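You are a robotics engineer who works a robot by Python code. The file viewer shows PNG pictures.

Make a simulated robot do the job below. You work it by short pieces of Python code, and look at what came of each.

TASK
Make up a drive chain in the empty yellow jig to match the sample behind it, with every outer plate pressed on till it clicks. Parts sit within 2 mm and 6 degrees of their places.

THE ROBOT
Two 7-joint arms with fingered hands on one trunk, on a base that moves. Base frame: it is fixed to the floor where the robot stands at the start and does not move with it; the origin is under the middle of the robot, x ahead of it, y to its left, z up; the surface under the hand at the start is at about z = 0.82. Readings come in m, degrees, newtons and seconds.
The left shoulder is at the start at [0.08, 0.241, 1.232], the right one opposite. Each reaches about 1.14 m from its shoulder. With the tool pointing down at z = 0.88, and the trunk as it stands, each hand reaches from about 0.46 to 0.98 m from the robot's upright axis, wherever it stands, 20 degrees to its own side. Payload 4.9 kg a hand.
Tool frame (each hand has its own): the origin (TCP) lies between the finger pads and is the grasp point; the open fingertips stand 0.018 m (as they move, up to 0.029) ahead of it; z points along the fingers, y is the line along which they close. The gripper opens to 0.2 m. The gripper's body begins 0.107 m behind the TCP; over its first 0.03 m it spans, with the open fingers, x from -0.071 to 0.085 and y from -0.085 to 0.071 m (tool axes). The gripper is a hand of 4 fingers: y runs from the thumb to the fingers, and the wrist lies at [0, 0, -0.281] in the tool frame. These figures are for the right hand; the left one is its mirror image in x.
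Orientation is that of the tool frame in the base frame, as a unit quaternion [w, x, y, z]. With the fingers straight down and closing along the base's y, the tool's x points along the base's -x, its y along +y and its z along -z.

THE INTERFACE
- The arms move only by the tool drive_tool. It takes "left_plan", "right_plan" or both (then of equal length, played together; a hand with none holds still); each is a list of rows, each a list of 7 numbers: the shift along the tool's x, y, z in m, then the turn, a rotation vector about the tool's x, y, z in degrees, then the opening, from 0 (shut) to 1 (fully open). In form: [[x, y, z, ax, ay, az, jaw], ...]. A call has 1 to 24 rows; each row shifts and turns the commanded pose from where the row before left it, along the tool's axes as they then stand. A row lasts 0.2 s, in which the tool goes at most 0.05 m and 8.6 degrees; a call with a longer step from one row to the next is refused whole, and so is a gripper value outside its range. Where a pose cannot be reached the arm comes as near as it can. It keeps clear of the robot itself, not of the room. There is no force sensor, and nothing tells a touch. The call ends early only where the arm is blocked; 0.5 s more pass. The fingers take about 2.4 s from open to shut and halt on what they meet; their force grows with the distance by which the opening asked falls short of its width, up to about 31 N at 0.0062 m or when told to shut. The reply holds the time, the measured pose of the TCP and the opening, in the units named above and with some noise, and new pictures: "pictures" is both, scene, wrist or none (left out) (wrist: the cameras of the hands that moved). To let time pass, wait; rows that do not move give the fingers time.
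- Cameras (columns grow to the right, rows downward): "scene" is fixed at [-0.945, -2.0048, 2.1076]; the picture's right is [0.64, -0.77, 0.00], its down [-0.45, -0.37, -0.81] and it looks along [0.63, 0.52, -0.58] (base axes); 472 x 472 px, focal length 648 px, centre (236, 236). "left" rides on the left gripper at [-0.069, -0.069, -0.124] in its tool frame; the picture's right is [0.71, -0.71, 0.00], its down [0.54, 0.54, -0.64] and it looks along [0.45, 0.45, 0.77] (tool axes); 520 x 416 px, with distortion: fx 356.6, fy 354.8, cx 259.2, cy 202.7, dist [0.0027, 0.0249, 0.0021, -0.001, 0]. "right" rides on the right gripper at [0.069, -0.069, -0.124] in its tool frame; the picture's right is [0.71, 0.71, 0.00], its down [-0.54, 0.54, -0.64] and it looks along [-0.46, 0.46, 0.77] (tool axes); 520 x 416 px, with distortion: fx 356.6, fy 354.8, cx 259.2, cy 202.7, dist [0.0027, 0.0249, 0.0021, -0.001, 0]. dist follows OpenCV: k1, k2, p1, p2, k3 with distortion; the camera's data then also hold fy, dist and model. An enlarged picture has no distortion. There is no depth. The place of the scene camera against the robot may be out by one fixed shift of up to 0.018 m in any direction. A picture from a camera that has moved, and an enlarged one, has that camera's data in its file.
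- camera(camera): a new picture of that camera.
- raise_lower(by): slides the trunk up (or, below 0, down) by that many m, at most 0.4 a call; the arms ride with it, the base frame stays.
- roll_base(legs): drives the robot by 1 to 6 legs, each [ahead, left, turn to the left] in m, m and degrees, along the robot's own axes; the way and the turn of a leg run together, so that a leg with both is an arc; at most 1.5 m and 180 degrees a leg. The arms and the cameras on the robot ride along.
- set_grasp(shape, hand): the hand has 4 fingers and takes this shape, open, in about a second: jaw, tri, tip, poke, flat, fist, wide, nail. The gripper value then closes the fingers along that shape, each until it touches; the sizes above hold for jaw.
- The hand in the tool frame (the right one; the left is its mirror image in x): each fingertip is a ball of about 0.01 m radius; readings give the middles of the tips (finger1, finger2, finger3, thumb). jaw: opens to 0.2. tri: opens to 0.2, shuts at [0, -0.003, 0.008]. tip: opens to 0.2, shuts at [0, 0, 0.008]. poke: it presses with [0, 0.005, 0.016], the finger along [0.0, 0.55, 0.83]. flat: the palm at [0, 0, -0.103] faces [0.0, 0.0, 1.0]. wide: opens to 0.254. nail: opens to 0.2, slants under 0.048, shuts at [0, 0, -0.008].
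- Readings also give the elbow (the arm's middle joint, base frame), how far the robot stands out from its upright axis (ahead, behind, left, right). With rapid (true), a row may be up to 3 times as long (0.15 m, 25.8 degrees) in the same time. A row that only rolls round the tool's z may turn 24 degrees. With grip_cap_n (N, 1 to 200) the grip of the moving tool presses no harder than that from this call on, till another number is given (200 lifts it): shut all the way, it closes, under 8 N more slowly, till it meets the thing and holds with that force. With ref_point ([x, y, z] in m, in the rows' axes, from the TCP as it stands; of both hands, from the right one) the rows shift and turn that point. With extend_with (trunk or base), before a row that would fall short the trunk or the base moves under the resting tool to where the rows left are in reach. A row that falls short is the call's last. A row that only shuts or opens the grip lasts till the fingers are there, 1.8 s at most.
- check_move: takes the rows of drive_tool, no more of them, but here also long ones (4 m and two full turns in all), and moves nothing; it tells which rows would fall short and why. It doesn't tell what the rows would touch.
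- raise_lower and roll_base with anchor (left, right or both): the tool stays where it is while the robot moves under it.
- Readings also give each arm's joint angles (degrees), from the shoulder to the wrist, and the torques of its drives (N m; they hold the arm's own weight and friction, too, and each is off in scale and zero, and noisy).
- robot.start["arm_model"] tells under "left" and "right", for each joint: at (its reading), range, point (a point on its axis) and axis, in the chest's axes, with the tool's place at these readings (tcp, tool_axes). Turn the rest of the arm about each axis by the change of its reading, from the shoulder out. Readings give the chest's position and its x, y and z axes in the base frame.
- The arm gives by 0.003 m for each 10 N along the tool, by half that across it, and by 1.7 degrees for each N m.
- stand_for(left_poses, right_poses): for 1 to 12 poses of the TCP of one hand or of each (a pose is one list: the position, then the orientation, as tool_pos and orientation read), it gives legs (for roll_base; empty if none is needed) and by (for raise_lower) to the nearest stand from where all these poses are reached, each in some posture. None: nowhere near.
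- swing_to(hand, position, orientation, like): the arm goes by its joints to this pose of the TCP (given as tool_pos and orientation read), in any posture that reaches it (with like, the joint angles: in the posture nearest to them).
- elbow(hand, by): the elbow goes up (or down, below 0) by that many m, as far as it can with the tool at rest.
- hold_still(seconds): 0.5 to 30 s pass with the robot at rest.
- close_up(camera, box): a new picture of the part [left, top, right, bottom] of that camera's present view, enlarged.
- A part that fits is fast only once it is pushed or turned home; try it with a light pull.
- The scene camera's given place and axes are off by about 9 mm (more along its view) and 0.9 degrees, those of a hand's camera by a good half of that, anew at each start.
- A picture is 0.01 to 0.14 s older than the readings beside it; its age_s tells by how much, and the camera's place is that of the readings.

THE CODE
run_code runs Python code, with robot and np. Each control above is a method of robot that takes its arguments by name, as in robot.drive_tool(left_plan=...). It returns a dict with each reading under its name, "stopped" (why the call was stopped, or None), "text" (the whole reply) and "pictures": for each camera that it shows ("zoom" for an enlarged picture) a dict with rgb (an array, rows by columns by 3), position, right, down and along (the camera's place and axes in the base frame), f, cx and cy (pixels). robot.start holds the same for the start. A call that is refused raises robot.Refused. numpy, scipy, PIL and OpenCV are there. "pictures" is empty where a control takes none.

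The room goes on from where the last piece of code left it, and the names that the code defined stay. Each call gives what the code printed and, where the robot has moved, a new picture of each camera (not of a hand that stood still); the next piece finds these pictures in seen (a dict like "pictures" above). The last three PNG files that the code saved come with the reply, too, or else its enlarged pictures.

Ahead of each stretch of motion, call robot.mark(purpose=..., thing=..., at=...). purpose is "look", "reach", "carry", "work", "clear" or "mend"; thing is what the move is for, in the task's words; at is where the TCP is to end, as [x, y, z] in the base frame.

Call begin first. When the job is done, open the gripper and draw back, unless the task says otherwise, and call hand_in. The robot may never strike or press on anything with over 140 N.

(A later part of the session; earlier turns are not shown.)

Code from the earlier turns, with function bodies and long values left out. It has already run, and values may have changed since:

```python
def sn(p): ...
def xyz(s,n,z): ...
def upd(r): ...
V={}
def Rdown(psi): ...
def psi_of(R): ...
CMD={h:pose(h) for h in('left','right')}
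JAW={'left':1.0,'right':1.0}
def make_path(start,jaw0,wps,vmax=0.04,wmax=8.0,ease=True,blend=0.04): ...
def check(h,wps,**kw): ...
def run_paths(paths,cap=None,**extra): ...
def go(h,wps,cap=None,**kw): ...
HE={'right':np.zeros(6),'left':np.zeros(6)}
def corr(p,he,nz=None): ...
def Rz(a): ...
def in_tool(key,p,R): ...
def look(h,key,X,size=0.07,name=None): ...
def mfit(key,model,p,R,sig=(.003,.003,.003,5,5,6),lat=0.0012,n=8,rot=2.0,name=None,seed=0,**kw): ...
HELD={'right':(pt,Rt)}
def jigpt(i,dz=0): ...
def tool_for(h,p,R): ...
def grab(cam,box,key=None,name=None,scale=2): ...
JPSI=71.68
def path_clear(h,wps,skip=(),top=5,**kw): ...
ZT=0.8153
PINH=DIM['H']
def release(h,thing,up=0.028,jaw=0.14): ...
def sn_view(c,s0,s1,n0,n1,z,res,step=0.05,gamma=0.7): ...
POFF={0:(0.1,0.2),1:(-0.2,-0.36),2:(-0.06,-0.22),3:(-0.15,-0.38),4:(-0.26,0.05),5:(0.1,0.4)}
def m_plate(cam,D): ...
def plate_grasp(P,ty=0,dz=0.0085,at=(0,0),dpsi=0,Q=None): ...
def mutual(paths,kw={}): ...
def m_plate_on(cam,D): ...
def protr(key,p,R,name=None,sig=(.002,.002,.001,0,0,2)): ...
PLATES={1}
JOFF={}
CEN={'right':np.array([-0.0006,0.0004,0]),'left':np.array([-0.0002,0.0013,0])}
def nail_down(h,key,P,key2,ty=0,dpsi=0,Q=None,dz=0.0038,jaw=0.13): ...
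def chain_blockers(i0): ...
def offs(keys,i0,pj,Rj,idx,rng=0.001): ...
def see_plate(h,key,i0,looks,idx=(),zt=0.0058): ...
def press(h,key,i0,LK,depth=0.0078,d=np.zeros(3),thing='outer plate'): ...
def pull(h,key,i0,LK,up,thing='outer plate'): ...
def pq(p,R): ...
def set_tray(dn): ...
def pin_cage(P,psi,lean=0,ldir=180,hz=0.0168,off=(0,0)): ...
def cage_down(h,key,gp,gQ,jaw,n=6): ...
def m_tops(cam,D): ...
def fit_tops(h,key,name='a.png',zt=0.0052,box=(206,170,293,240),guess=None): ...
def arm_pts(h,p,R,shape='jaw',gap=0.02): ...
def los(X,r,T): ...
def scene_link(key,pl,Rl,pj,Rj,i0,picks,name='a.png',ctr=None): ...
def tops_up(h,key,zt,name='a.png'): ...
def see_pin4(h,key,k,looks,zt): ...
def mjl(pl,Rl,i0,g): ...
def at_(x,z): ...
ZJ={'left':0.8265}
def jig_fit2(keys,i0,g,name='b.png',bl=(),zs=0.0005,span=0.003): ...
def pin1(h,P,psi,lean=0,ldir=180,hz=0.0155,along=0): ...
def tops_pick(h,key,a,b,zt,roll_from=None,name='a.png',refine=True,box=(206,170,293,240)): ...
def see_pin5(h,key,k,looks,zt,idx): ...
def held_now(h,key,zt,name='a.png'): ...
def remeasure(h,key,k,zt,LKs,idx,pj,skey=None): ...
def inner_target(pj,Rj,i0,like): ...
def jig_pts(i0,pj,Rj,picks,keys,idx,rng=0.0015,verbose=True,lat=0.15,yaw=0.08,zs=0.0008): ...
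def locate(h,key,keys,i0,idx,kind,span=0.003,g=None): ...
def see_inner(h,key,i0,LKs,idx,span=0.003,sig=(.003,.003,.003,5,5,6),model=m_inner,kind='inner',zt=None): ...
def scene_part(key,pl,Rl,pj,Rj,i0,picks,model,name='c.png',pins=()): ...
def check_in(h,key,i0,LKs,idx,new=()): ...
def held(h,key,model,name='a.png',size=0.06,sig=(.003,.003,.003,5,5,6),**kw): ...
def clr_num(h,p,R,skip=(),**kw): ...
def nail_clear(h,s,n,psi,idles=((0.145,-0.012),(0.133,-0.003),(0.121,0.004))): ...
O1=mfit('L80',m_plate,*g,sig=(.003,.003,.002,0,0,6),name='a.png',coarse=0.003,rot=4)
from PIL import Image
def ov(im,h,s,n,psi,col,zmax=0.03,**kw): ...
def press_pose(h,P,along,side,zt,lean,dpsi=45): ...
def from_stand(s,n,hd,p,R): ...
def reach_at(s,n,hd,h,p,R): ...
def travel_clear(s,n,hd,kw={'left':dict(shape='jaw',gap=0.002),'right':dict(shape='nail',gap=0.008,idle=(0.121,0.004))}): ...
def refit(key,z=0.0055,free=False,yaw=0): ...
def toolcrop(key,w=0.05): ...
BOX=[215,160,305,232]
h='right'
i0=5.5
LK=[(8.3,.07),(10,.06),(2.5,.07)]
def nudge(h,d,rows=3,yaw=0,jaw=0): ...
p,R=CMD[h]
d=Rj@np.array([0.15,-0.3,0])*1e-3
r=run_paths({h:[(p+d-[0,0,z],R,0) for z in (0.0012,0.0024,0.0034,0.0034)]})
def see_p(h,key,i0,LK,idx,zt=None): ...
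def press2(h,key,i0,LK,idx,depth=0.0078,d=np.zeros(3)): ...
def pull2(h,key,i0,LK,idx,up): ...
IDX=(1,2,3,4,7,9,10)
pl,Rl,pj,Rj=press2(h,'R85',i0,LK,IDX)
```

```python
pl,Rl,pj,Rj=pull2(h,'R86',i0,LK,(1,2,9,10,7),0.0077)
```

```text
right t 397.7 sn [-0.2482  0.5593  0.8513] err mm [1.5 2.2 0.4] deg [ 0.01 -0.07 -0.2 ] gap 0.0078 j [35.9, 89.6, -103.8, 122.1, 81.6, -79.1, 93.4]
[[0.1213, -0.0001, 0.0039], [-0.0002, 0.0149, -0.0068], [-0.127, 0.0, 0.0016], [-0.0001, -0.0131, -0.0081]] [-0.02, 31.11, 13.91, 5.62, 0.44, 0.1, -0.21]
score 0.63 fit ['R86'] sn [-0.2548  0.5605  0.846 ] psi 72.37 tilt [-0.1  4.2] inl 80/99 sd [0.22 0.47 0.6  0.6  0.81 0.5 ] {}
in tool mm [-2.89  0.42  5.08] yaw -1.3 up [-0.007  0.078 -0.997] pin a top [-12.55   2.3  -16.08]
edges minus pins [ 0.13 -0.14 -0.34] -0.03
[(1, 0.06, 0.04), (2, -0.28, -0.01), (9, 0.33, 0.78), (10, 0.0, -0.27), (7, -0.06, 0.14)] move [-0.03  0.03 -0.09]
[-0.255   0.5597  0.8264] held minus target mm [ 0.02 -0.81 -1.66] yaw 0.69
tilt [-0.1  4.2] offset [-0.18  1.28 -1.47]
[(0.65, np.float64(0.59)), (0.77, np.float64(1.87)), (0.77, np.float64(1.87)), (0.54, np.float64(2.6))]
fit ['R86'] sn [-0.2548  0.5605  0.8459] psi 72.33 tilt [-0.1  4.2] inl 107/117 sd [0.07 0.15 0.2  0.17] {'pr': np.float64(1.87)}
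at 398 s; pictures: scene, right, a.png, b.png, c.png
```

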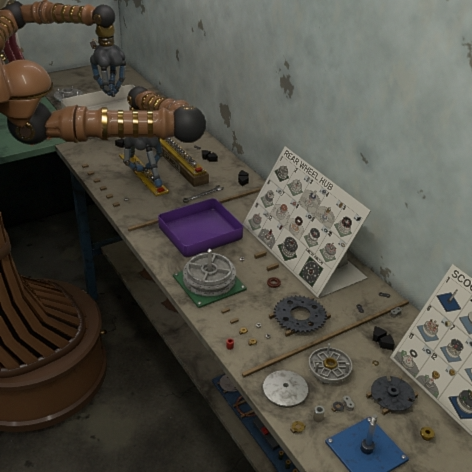

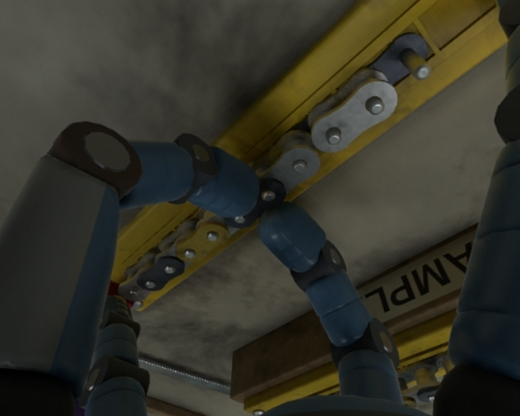

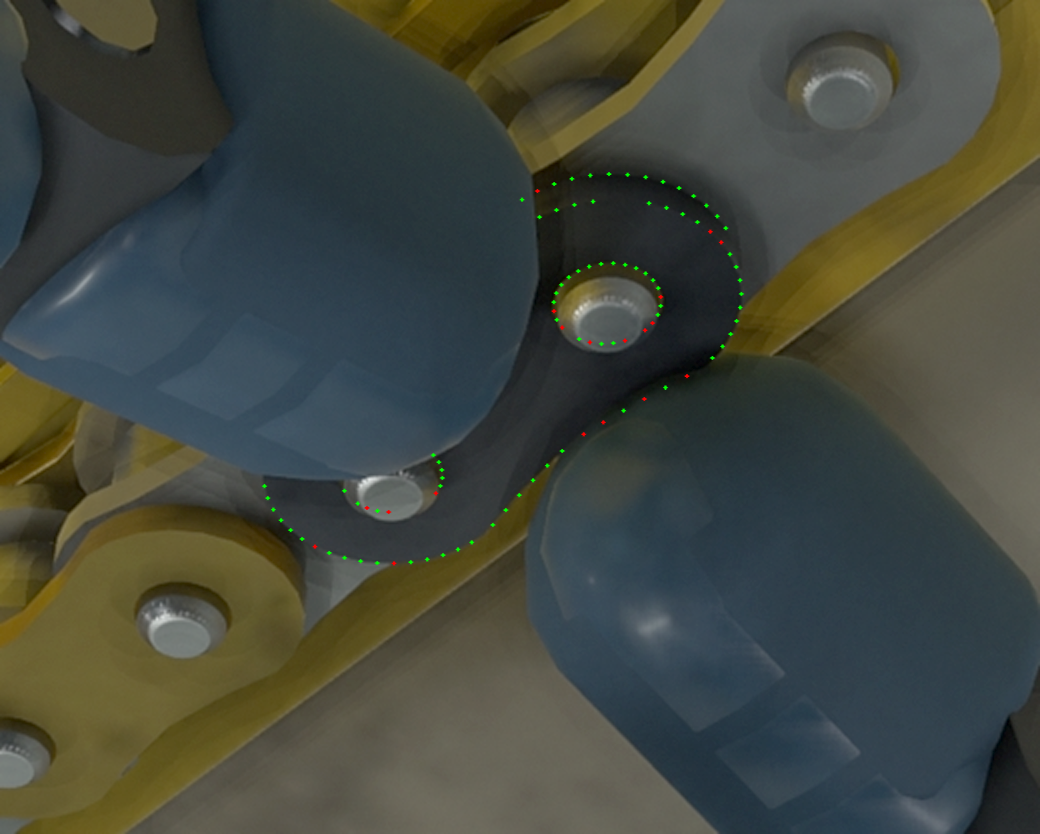

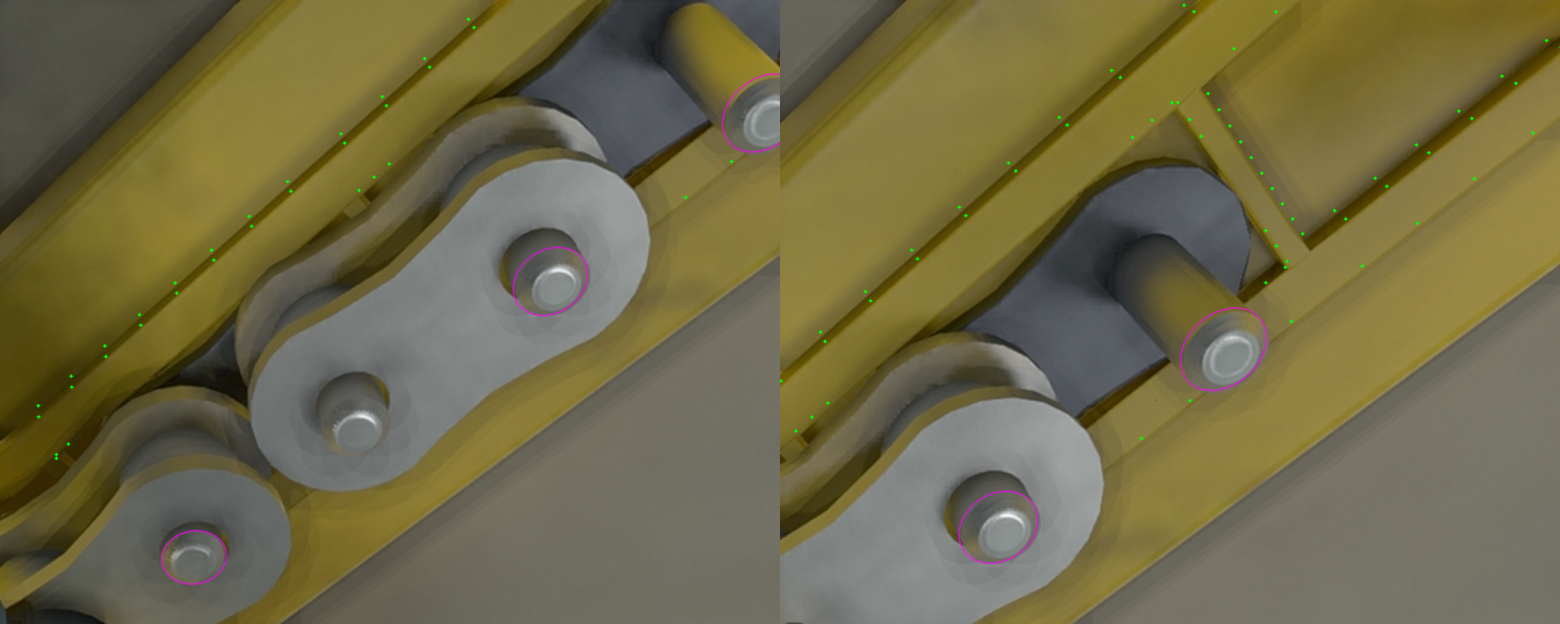

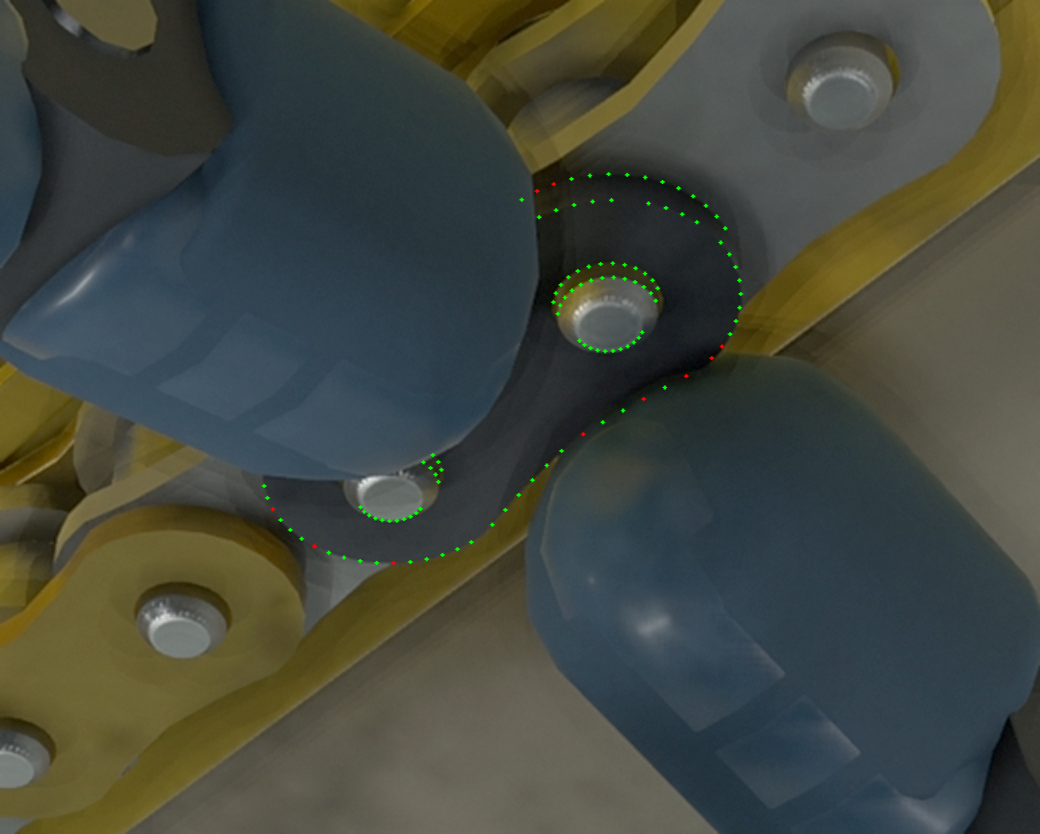

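```python
p,R=CMD[h]
r=run_paths({h:[(p-[0,0,z],R,0) for z in (0.0015,0.003,0.004,0.004)]});print(r[h+'_fingertips'],r[h+'_joint torques'])
pl,Rl,pj,Rj=see_p(h,'R87',i0,LK,(1,2,3,4,7,10))
```

```text
right t 398.6 sn [-0.249   0.5593  0.8483] err mm [1.2 1.4 1.4] deg [ 0.01 -0.07 -0.2 ] gap 0.0079 j [35.9, 89.3, -104.0, 122.0, 81.3, -79.0, 93.3]
[[0.1213, -0.0001, 0.0039], [-0.0002, 0.0149, -0.0068], [-0.1275, -0.0003, 0.0013], [-0.0002, -0.014, -0.0079]] [-0.79, 30.03, 12.63, 3.42, 0.0, -0.08, -0.23]
score 0.66 fit ['R87'] sn [-0.2547  0.5602  0.844 ] psi 72.13 tilt [0.1 1.7] inl 82/97 sd [0.19 0.39 0.5  0.51 0.74 0.4 ] {}
in tool mm [-2.96  0.31  5.07] yaw -1.0 up [-0.009  0.035 -0.999] pin a top [-12.68   1.24 -16.13]
edges minus pins [-0.11 -0.1  -0.21] 0.04
[(1, 0.05, 0.07), (2, 0.03, 0.19), (3, -0.07, -0.03), (4, -0.03, -0.26), (7, -0.38, 0.01), (10, 0.18, 0.02)] move [-0.11  0.02 -0.11]
[-0.2546  0.5597  0.8261] held minus target mm [-0.29 -0.54 -3.39] yaw 0.69
tilt [0.1 1.7] offset [-0.43  1.12  0.8 ]
at 403 s; pictures: scene, a.png, b.png
```

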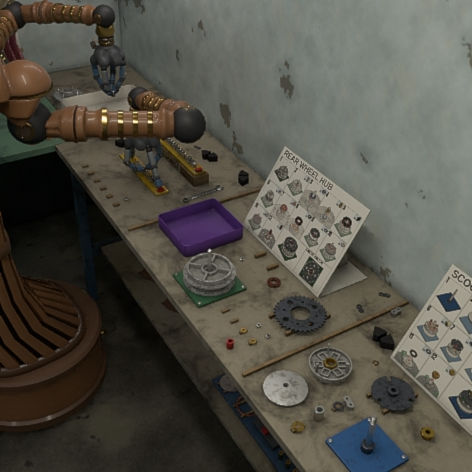

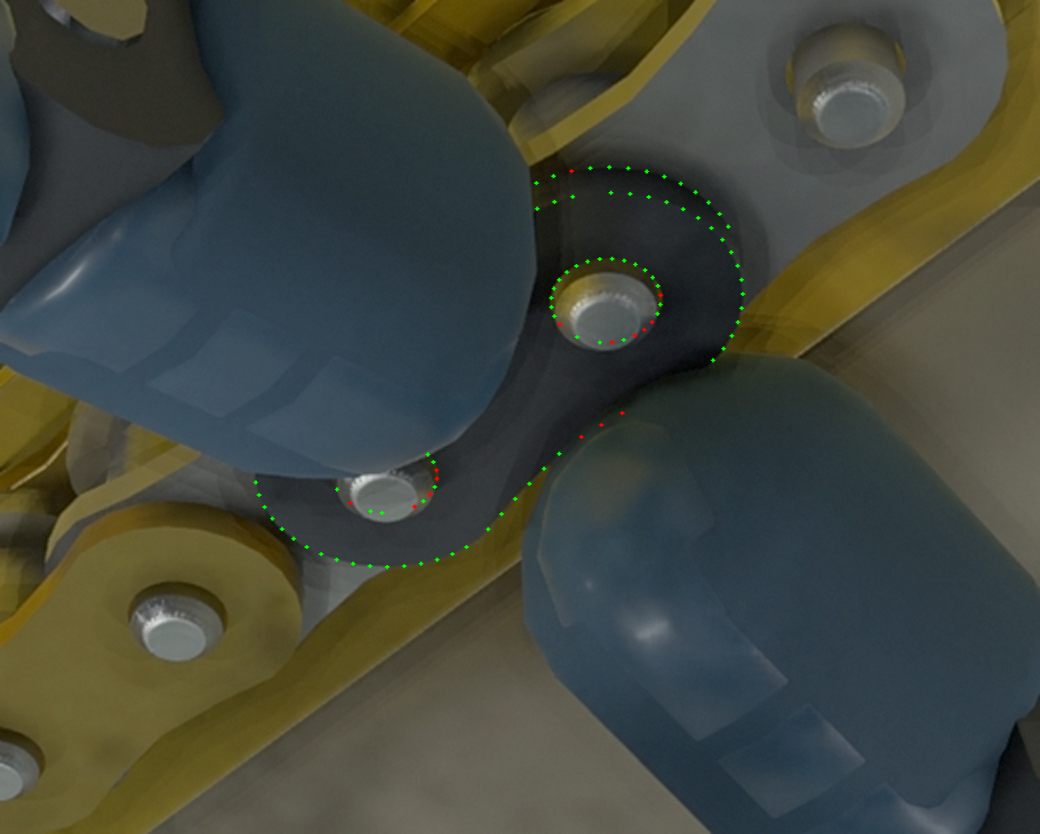

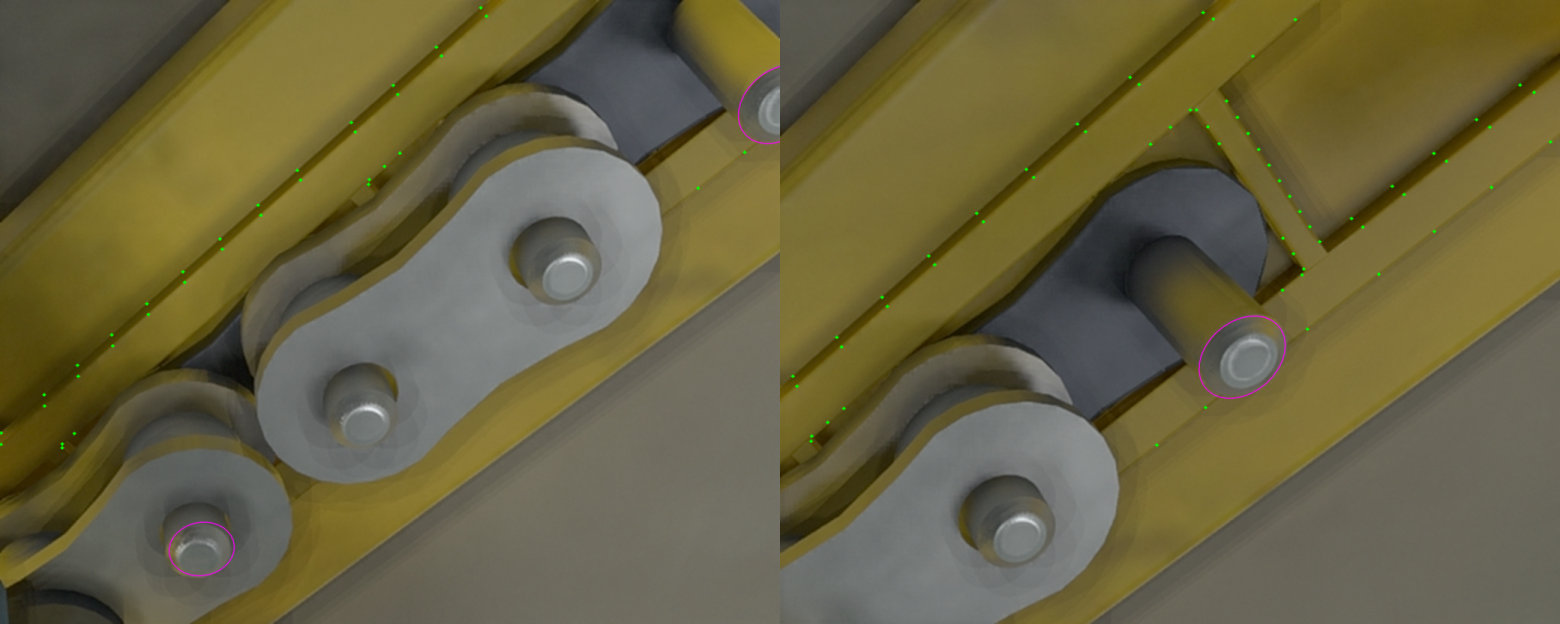

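```python
r=release(h,'outer plate',up=0.03,jaw=0.15);PLATES.add(3);print(r[h+'_fingertips'])
def check_plate(h,key,i0,LKs,idx,new=()):
    g=np.r_[(jigpt(i0)+JOFF[h])[:2],ZJ[h]];look(h,key,g+[0,0,0.018],0.06);keys=[key+'kmqr'[n_] for n_ in range(len(LKs))]
    for kk,(i,sz) in zip(keys,LKs): look(h,kk,jigpt(i,0.01)+JOFF[h],sz)
    pj,Rj=locate(h,key,keys+[key],i0,idx,None,span=0.002)
    q=mfit(key,m_plate_on,pj+[0,0,PINH-0.00312],Rj,sig=(.002,.002,.001,3,3,3),coarse=0.001);print('seat',np.round(Rj.T@(q[0]-pj)*1e3-[0,0,PINH*1e3-3.12],2),'yaw %.1f'%(psi_of(q[1])-psi_of(Rj)),'tilt',np.round(np.degrees(np.arcsin(q[1][2,:2])),1))
    protr(key,q[0],q[1],'a.png')
    return pj,Rj,offs([key]+keys,i0,pj,Rj,new,rng=0.0012)
pj,Rj,o_=check_plate(h,'R88',i0,[(8.3,.07),(10,.06),(2.0,.07)],(0,1,2,3,9,10),(3,4,5,6,7,8,9,10))
```

```text
right t 405.6 sn [-0.2482  0.5589  0.8787] err mm [1.1 2.3 1.8] deg [ 0.01 -0.07 -0.29] gap 0.0301 j [36.3, 90.9, -100.9, 122.9, 84.2, -80.8, 93.2]
[[0.1461, -0.0001, -0.0145], [0.0002, 0.0251, -0.0079], [-0.146, -0.0006, -0.0131], [0.0002, -0.0249, -0.0084]]
edges minus pins [-0.16 -0.17 -0.35] -0.00
[(0, 0.66, 0.65), (1, 0.01, 0.0), (2, -0.08, 0.11), (3, -0.14, -0.03), (9, 0.05, 0.09), (10, 0.05, -0.03)] move [-0.05  0.14 -0.1 ]
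score 0.82 fit ['R88'] sn [-0.254   0.5594  0.8424] psi 71.68 tilt [-0.  -0.6] inl 127/134 sd [0.12 0.26 0.4  0.39 0.44 0.22] {}
seat [-0.64  0.22 -1.26] yaw 0.1 tilt [-0.  -0.6]
[(0.72, np.float64(0.53)), (0.84, np.float64(1.92)), (0.84, np.float64(1.92)), (0.84, np.float64(1.92))]
fit ['R88'] sn [-0.254   0.5594  0.8425] psi 71.71 tilt [-0.  -0.6] inl 130/133 sd [0.08 0.14 0.24 0.15] {'pr': np.float64(1.92)}
R88 {3: (-0.11, -0.04), 5: (-0.58, 0.16), 6: (-0.6, 0.33), 7: (-0.16, 0.41), 8: (0.68, 0.81), 9: (0.46, -0.52), 10: (0.42, -0.42)}
at 406 s; pictures: scene, right, b.png, a.png
```

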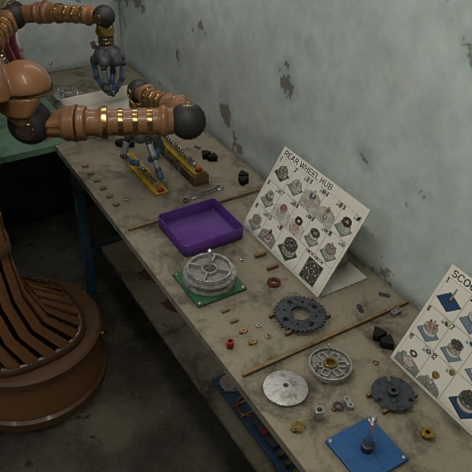

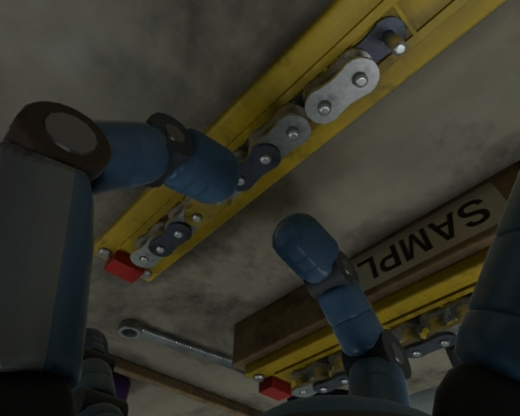

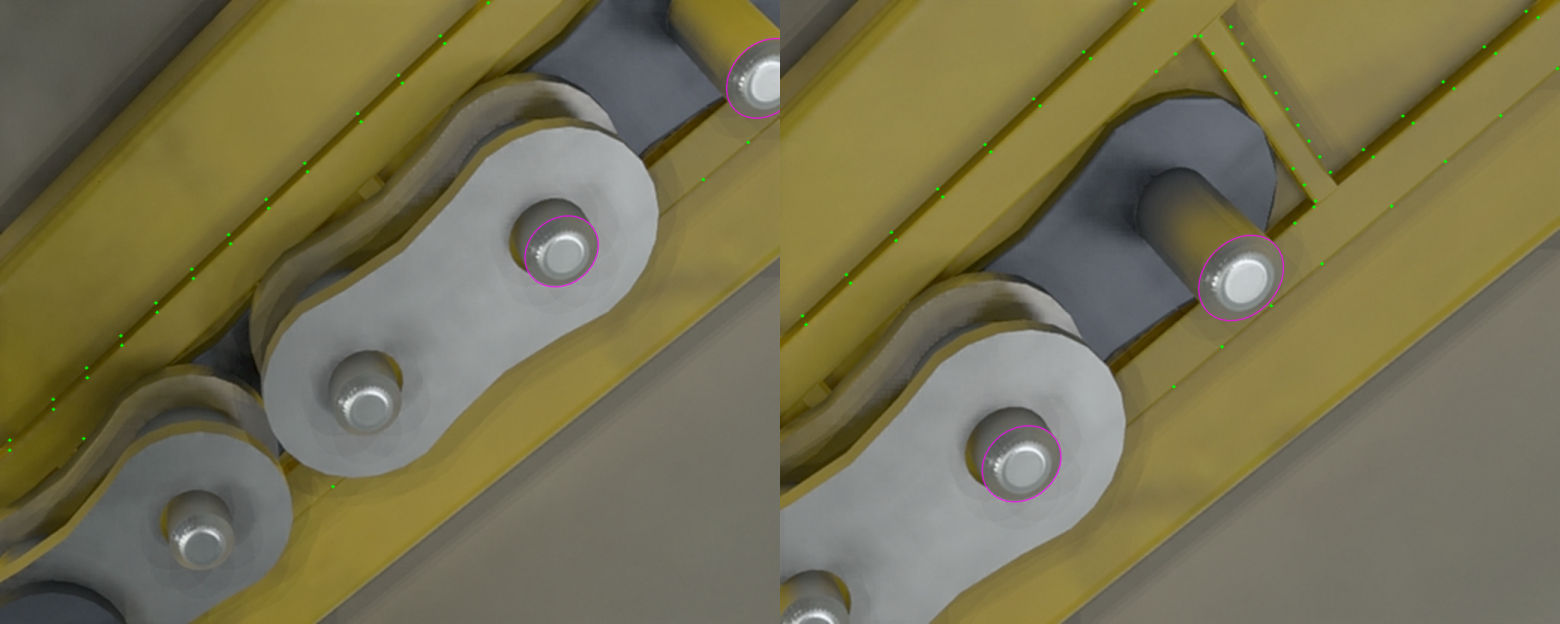

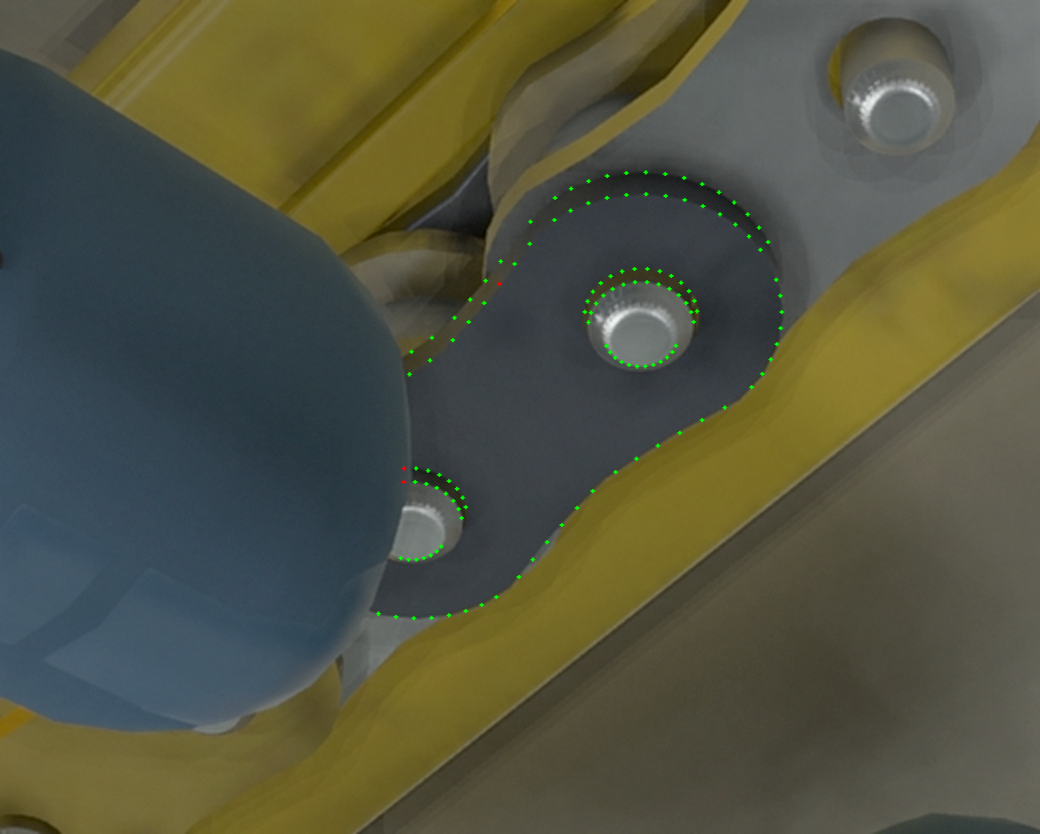

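```python
POFF.update({3:(-.1,0),4:(-.1,.2),5:(-.55,.15),6:(-.55,.3),7:(-.15,.35),8:(-.15,.05),9:(.44,-.55),10:(.42,-.45)})
print(sn(O1[0]),psi_of(O1[1]))
s_,n_=-0.153,0.8366
print([(psi,round(nail_clear(h,s_,n_,psi)[0]*1e3),nail_clear(h,s_,n_,psi)[1]) for psi in range(88,110,2)])
gp,gQ=plate_grasp((xyz(s_,n_,ZT+0.001),Rz(98)),dz=0.005,at=CEN[h][:2])
wr=[(xyz(-0.235,0.60,0.93),Rdown(76),0.13),(gp+[0,0,0.11]+xyz(-0.005,-0.02,0),gQ,0.13),(gp+[0,0,0.06],gQ,0.13,0.025),(gp+[0,0,0.03],gQ,0.13,0.018)]
print(path_clear(h,wr,shape='nail'),check(h,wr)[:200],mutual({h:make_path(CMD[h],JAW[h],wr)},{'left':dict(shape='jaw'),'right':dict(shape='nail')}))
```

```text
[-0.15114612  0.83312826  0.81596302] -89.63175321305191
[(88, -7, 'rubber1'), (90, -3, 'rubber1'), (92, 0, 'rubber1'), (94, 4, 'rubber1'), (96, 8, 'rubber1'), (98, 11, 'sample'), (100, 12, 'sample'), (102, 13, 'sample'), (104, 14, 'sample'), (106, 11, 'sample'), (108, 7, 'sample')]
13 rows; sample 22 sample chain 28 wall 33 rubber1 34 jig pins 36 every row is in reach
right fingertips at the last pose, as now bent (base frame): [[0.725, -0.261, 0.866], [0.77, -0.403, 0.86], [0.766, -0.551, 0.865], [0.721, -0.41, 0.86]] 0.1411703368429912
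at 406 s; pictures: scene
```

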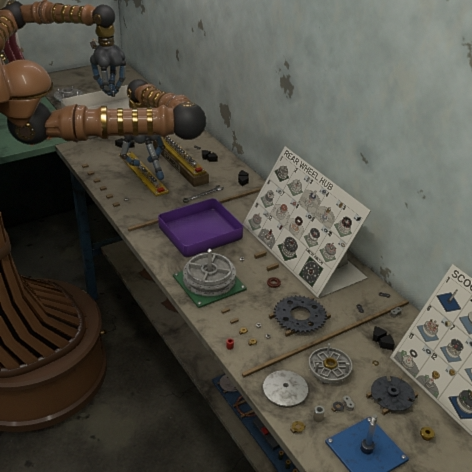

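```python
robot.mark(purpose='reach',thing='outer plate',at=list(gp))
r=go(h,wr);print(r[h+'_fingertips'])
look(h,'R89',xyz(s_,n_,ZT),0.08)
O1=mfit('R89',m_plate,xyz(s_,n_,ZT+0.001),Rz(90.4),sig=(.003,.003,.002,0,0,4),name='a.png',coarse=0.006)
print(np.round(in_tool('R89',*O1)[0]*1e3,2))
s0,s1,n0,n1,res=-0.36,0.04,0.70,0.96,0.0004
im=sn_view(corr(V['R89_n'],HE[h]),s0,s1,n0,n1,ZT+0.004,res)
q=sn(O1[0]);ov(im,'right',q[0],q[1],98,(0,255,0),0.02,gap=0.026,shape='nail',idle=(0.145,-0.012));ov(im,'right',q[0],q[1],98,(255,0,0),0.02,gap=0.008,shape='nail',idle=(0.121,0.004))
Image.fromarray(im).save('b.png')
```

```text
right t 408.8 sn [-0.1509  0.8365  0.8505] err mm [ 1.1  1.5 -0.8] deg [-0.41  0.05  0.03] gap 0.0254 j [11.7, 86.2, -97.8, 62.4, 89.9, -81.2, 30.2]
[[0.1459, 0.0004, -0.0137], [-0.0005, 0.0228, -0.0093], [-0.146, -0.0006, -0.0131], [-0.0003, -0.0222, -0.0083]]
score 0.88 fit ['R89'] sn [-0.1507  0.8361  0.8156] psi 90.05 tilt [0. 0.] inl 116/116 sd [0.19 0.12 0.35 0.16] {}
[ 1.88 -0.37 35.01]
at 409 s; pictures: scene, right, a.png, b.png
```

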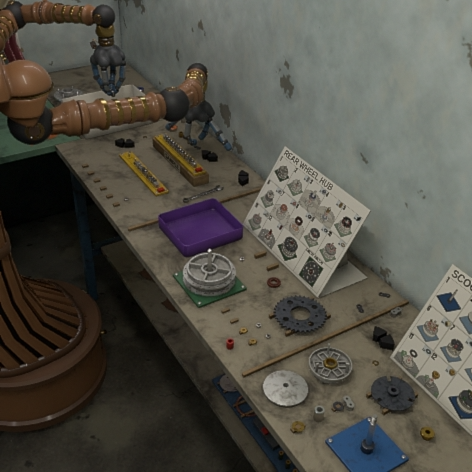

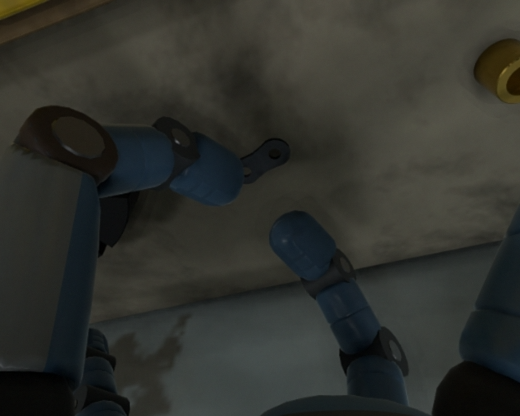

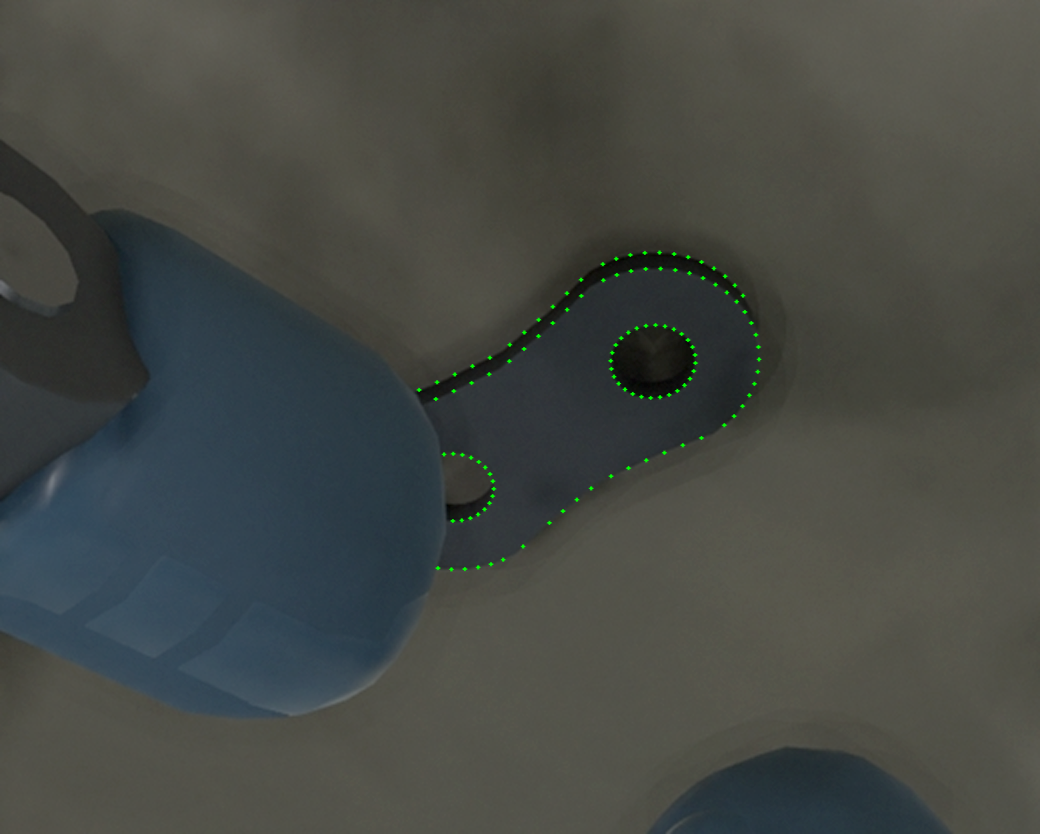

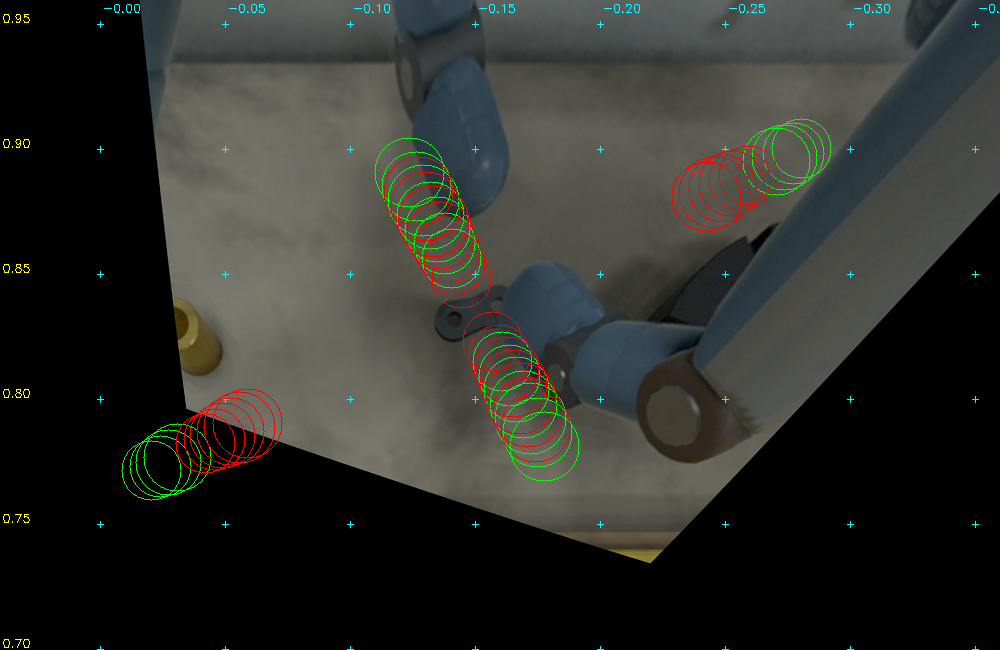

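```python
O1b=nail_down(h,'R89',O1,'R90',dpsi=97.5-psi_of(O1[1]),dz=0.0050)
```

```text
right t 411.2 sn [-0.1493  0.8359  0.8215] err mm [2.1 1.  0.2] deg [-0.12 -0.32  0.16] gap 0.0254 j [11.4, 84.3, -99.0, 61.8, 88.8, -78.9, 30.6]
[[0.1459, 0.0004, -0.0137], [-0.0005, 0.0228, -0.0093], [-0.146, -0.0006, -0.0131], [-0.0003, -0.0222, -0.0083]]
score 0.87 fit ['R90'] sn [-0.1528  0.8363  0.8157] psi 89.96 tilt [0. 0.] inl 134/140 sd [0.1  0.08 0.15 0.12] {}
in tool [-0.77  0.16  5.72]
at 411 s; pictures: scene, right, a.png
```

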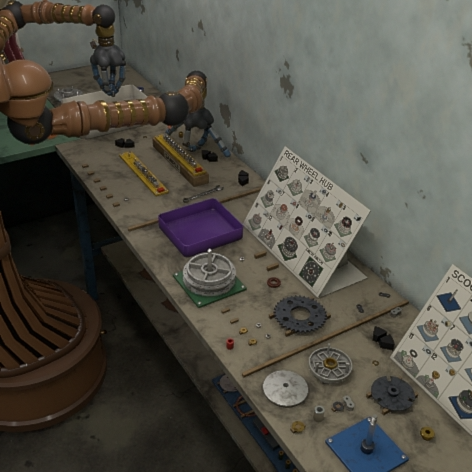

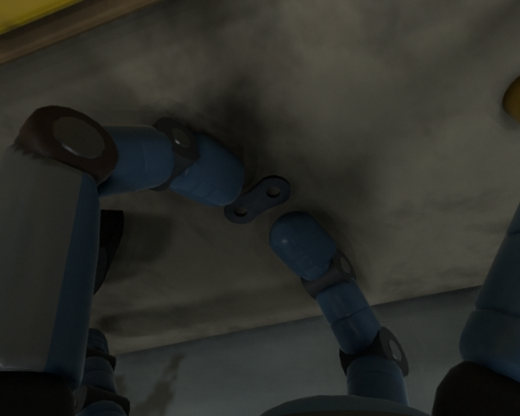

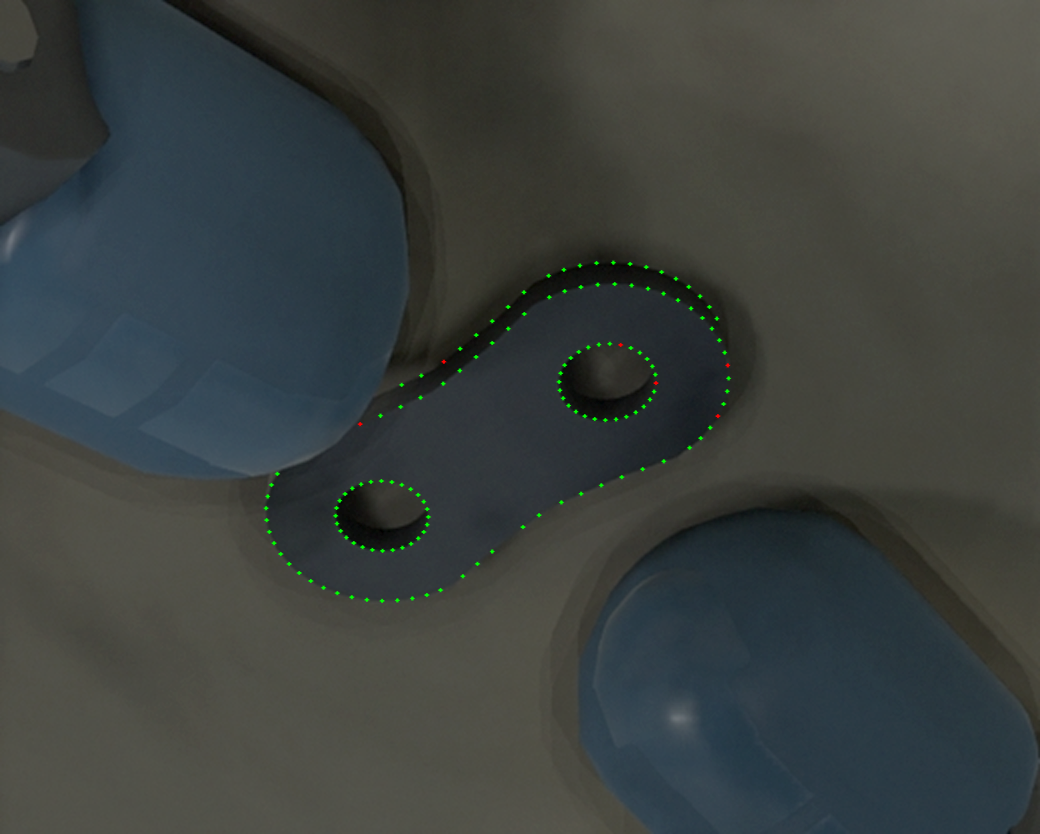

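```python
p,R=CMD[h];p=p-[0,0,0.0004];r=run_paths({h:[(p,R,0)]*7},cap=5);print(r[h+'_fingertips'])
robot.mark(purpose='carry',thing='outer plate',at=list(jigpt(7.5,0.025)))
r=run_paths({h:[(p+[0,0,z],R,0) for z in (0.005,0.012,0.02,0.028)]});print(r[h+'_fingertips'])
grab(h,BOX,'R91');refit('R91',free=True)
Image.fromarray(np.hstack([toolcrop('R91'),toolcrop('R79')])).save('a.png')
```

```text
right t 413.1 sn [-0.1479  0.8351  0.8242] err mm [1.8 2.6 3.3] deg [-0.2  -0.24  0.16] gap 0.0088 j [11.4, 84.4, -98.9, 61.8, 88.8, -79.0, 30.7]
[[0.1334, 0.0001, -0.0039], [0.0005, 0.0142, -0.0068], [-0.1341, 0.0001, -0.0039], [0.0003, -0.0147, -0.0076]]
right t 414.3 sn [-0.1494  0.8355  0.8494] err mm [1.7 1.  0.5] deg [-0.19 -0.4   0.16] gap 0.0088 j [12.1, 85.8, -97.4, 63.1, 89.2, -80.9, 31.1]
[[0.1207, -0.0007, 0.0039], [0.0005, 0.0142, -0.0068], [-0.1222, -0.0003, 0.0037], [0.0003, -0.0147, -0.0076]]
R91 score 0.82 [-0.32 -0.12  5.52] up [-0.006  0.01  -1.   ] tool z axis [ 0.003  0.004 -1.   ]
at 414 s; pictures: scene, right, a.png
```

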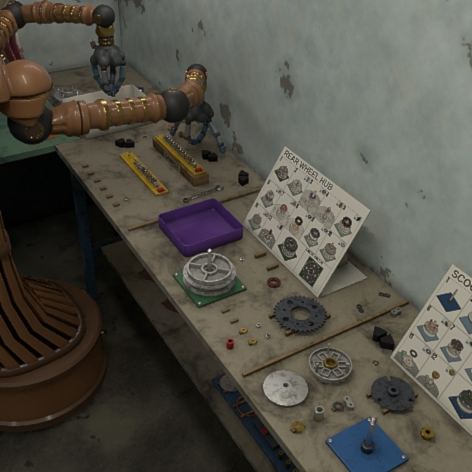

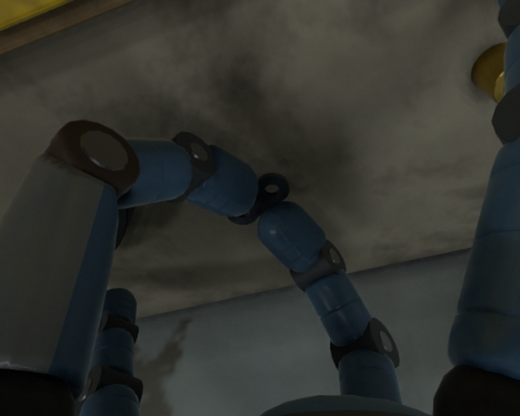

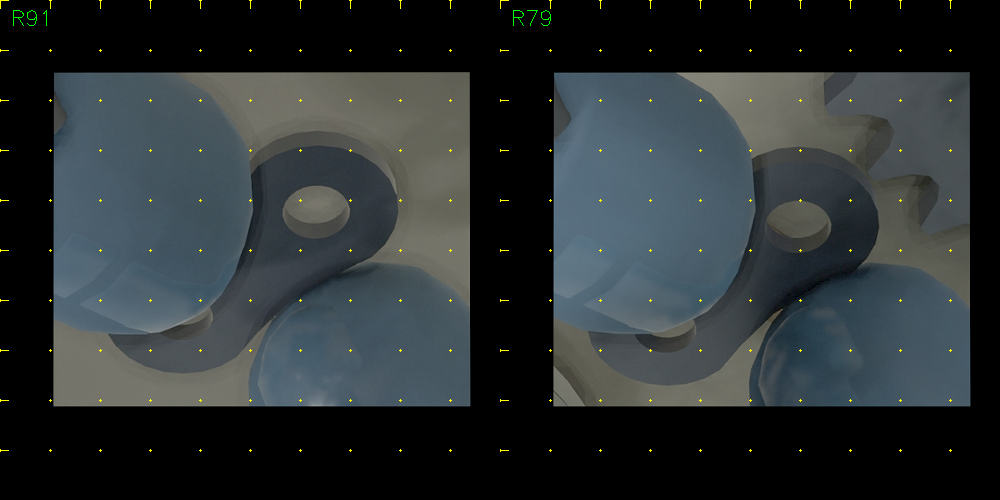

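```python
HELD[h]=(np.array([-0.0004,0.0,0.0057]),np.diag([1.,-1,-1]))
i0=7.5
pj=np.r_[(jigpt(i0)+JOFF[h])[:2],ZJ[h]];pt_,Rt_=inner_target(pj,Rz(JPSI),i0,Rz(72))
gp,gQ=tool_for(h,pt_+[0,0,0.0155],Rt_);gp=gp-xyz(0.0018,0,0)
p,R=CMD[h]
wr=[(np.r_[p[:2],0.917]+xyz(0,-0.005,0),R,0,0.012),(np.r_[gp[:2],0.917]+xyz(0.005,0.06,0),gQ,0,0.016),(gp+[0,0,0.02],gQ,0,0.014),(gp,gQ,0,0.008)]
print(sn(gp),path_clear(h,wr,shape='nail',idle=(0.121,0.004)))
r=go(h,wr,wmax=4);print(r[h+'_fingertips'])
LK=[(9.7,.06),(11.5,.07),(4.8,.07),(2,.07)]
pl,Rl,pj,Rj=see_inner(h,'R92',i0,LK,(2,3,4,5,6,9,10),span=0.003,sig=(.002,.002,.002,4,4,3),model=m_plate,kind='plate',zt=0.0057)
```

```text
[-0.21682354  0.55940825  0.86881136] 29 rows; jig pins 3 sample chain 12 rubber1 14 jig 22 bush 24
right t 417.8 sn [-0.1865  0.7053  0.919 ] err mm [0.6 0.4 2. ] deg [-0.18 -0.19  0.03] gap 0.0087 j [25.4, 92.2, -96.2, 96.0, 91.0, -83.5, 66.0]
right t 421.0 sn [-0.2145  0.5601  0.8688] err mm [ 1.4  1.9 -0. ] deg [ 0.13 -0.19  0.26] gap 0.0088 j [32.0, 89.7, -101.5, 120.0, 83.4, -80.2, 94.8]
[[0.1207, -0.0007, 0.0039], [0.0005, 0.0142, -0.0068], [-0.1207, -0.0001, 0.0038], [0.0003, -0.0147, -0.0076]]
score 0.84 fit ['R92'] sn [-0.2161  0.5604  0.8633] psi 71.27 tilt [0.4 0.6] inl 95/98 sd [0.2  0.37 0.51 0.49 0.46 0.36] {}
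in tool mm [-0.33 -0.07  5.62] yaw -0.2 up [-0.006  0.015 -1.   ] pin a top [ -9.98   0.28 -15.63]
fit ['R92'] sn [-0.2161  0.5604  0.8633] psi 71.23 tilt [0.4 0.5] inl 95/98 sd [0.03 0.02 0.18 0.43 0.23] {}
[-0.37 -0.02  5.7 ]
edges minus pins [-0.18 -0.05 -0.17] 0.11
[(2, -0.06, 0.16), (3, 0.0, 0.01), (4, 0.01, -0.15), (5, -0.02, 0.17), (9, 0.07, 0.05), (10, 0.0, -0.08)] move [-0.02  0.03 -0.04]
[-0.215   0.5592  0.8267] held minus target mm [-0.89 -1.42 15.25] yaw 0.54
tilt [0.4 0.5] offset [ 0.17  1.31 -1.85]
at 421 s; pictures: scene, right, a.png, b.png
```

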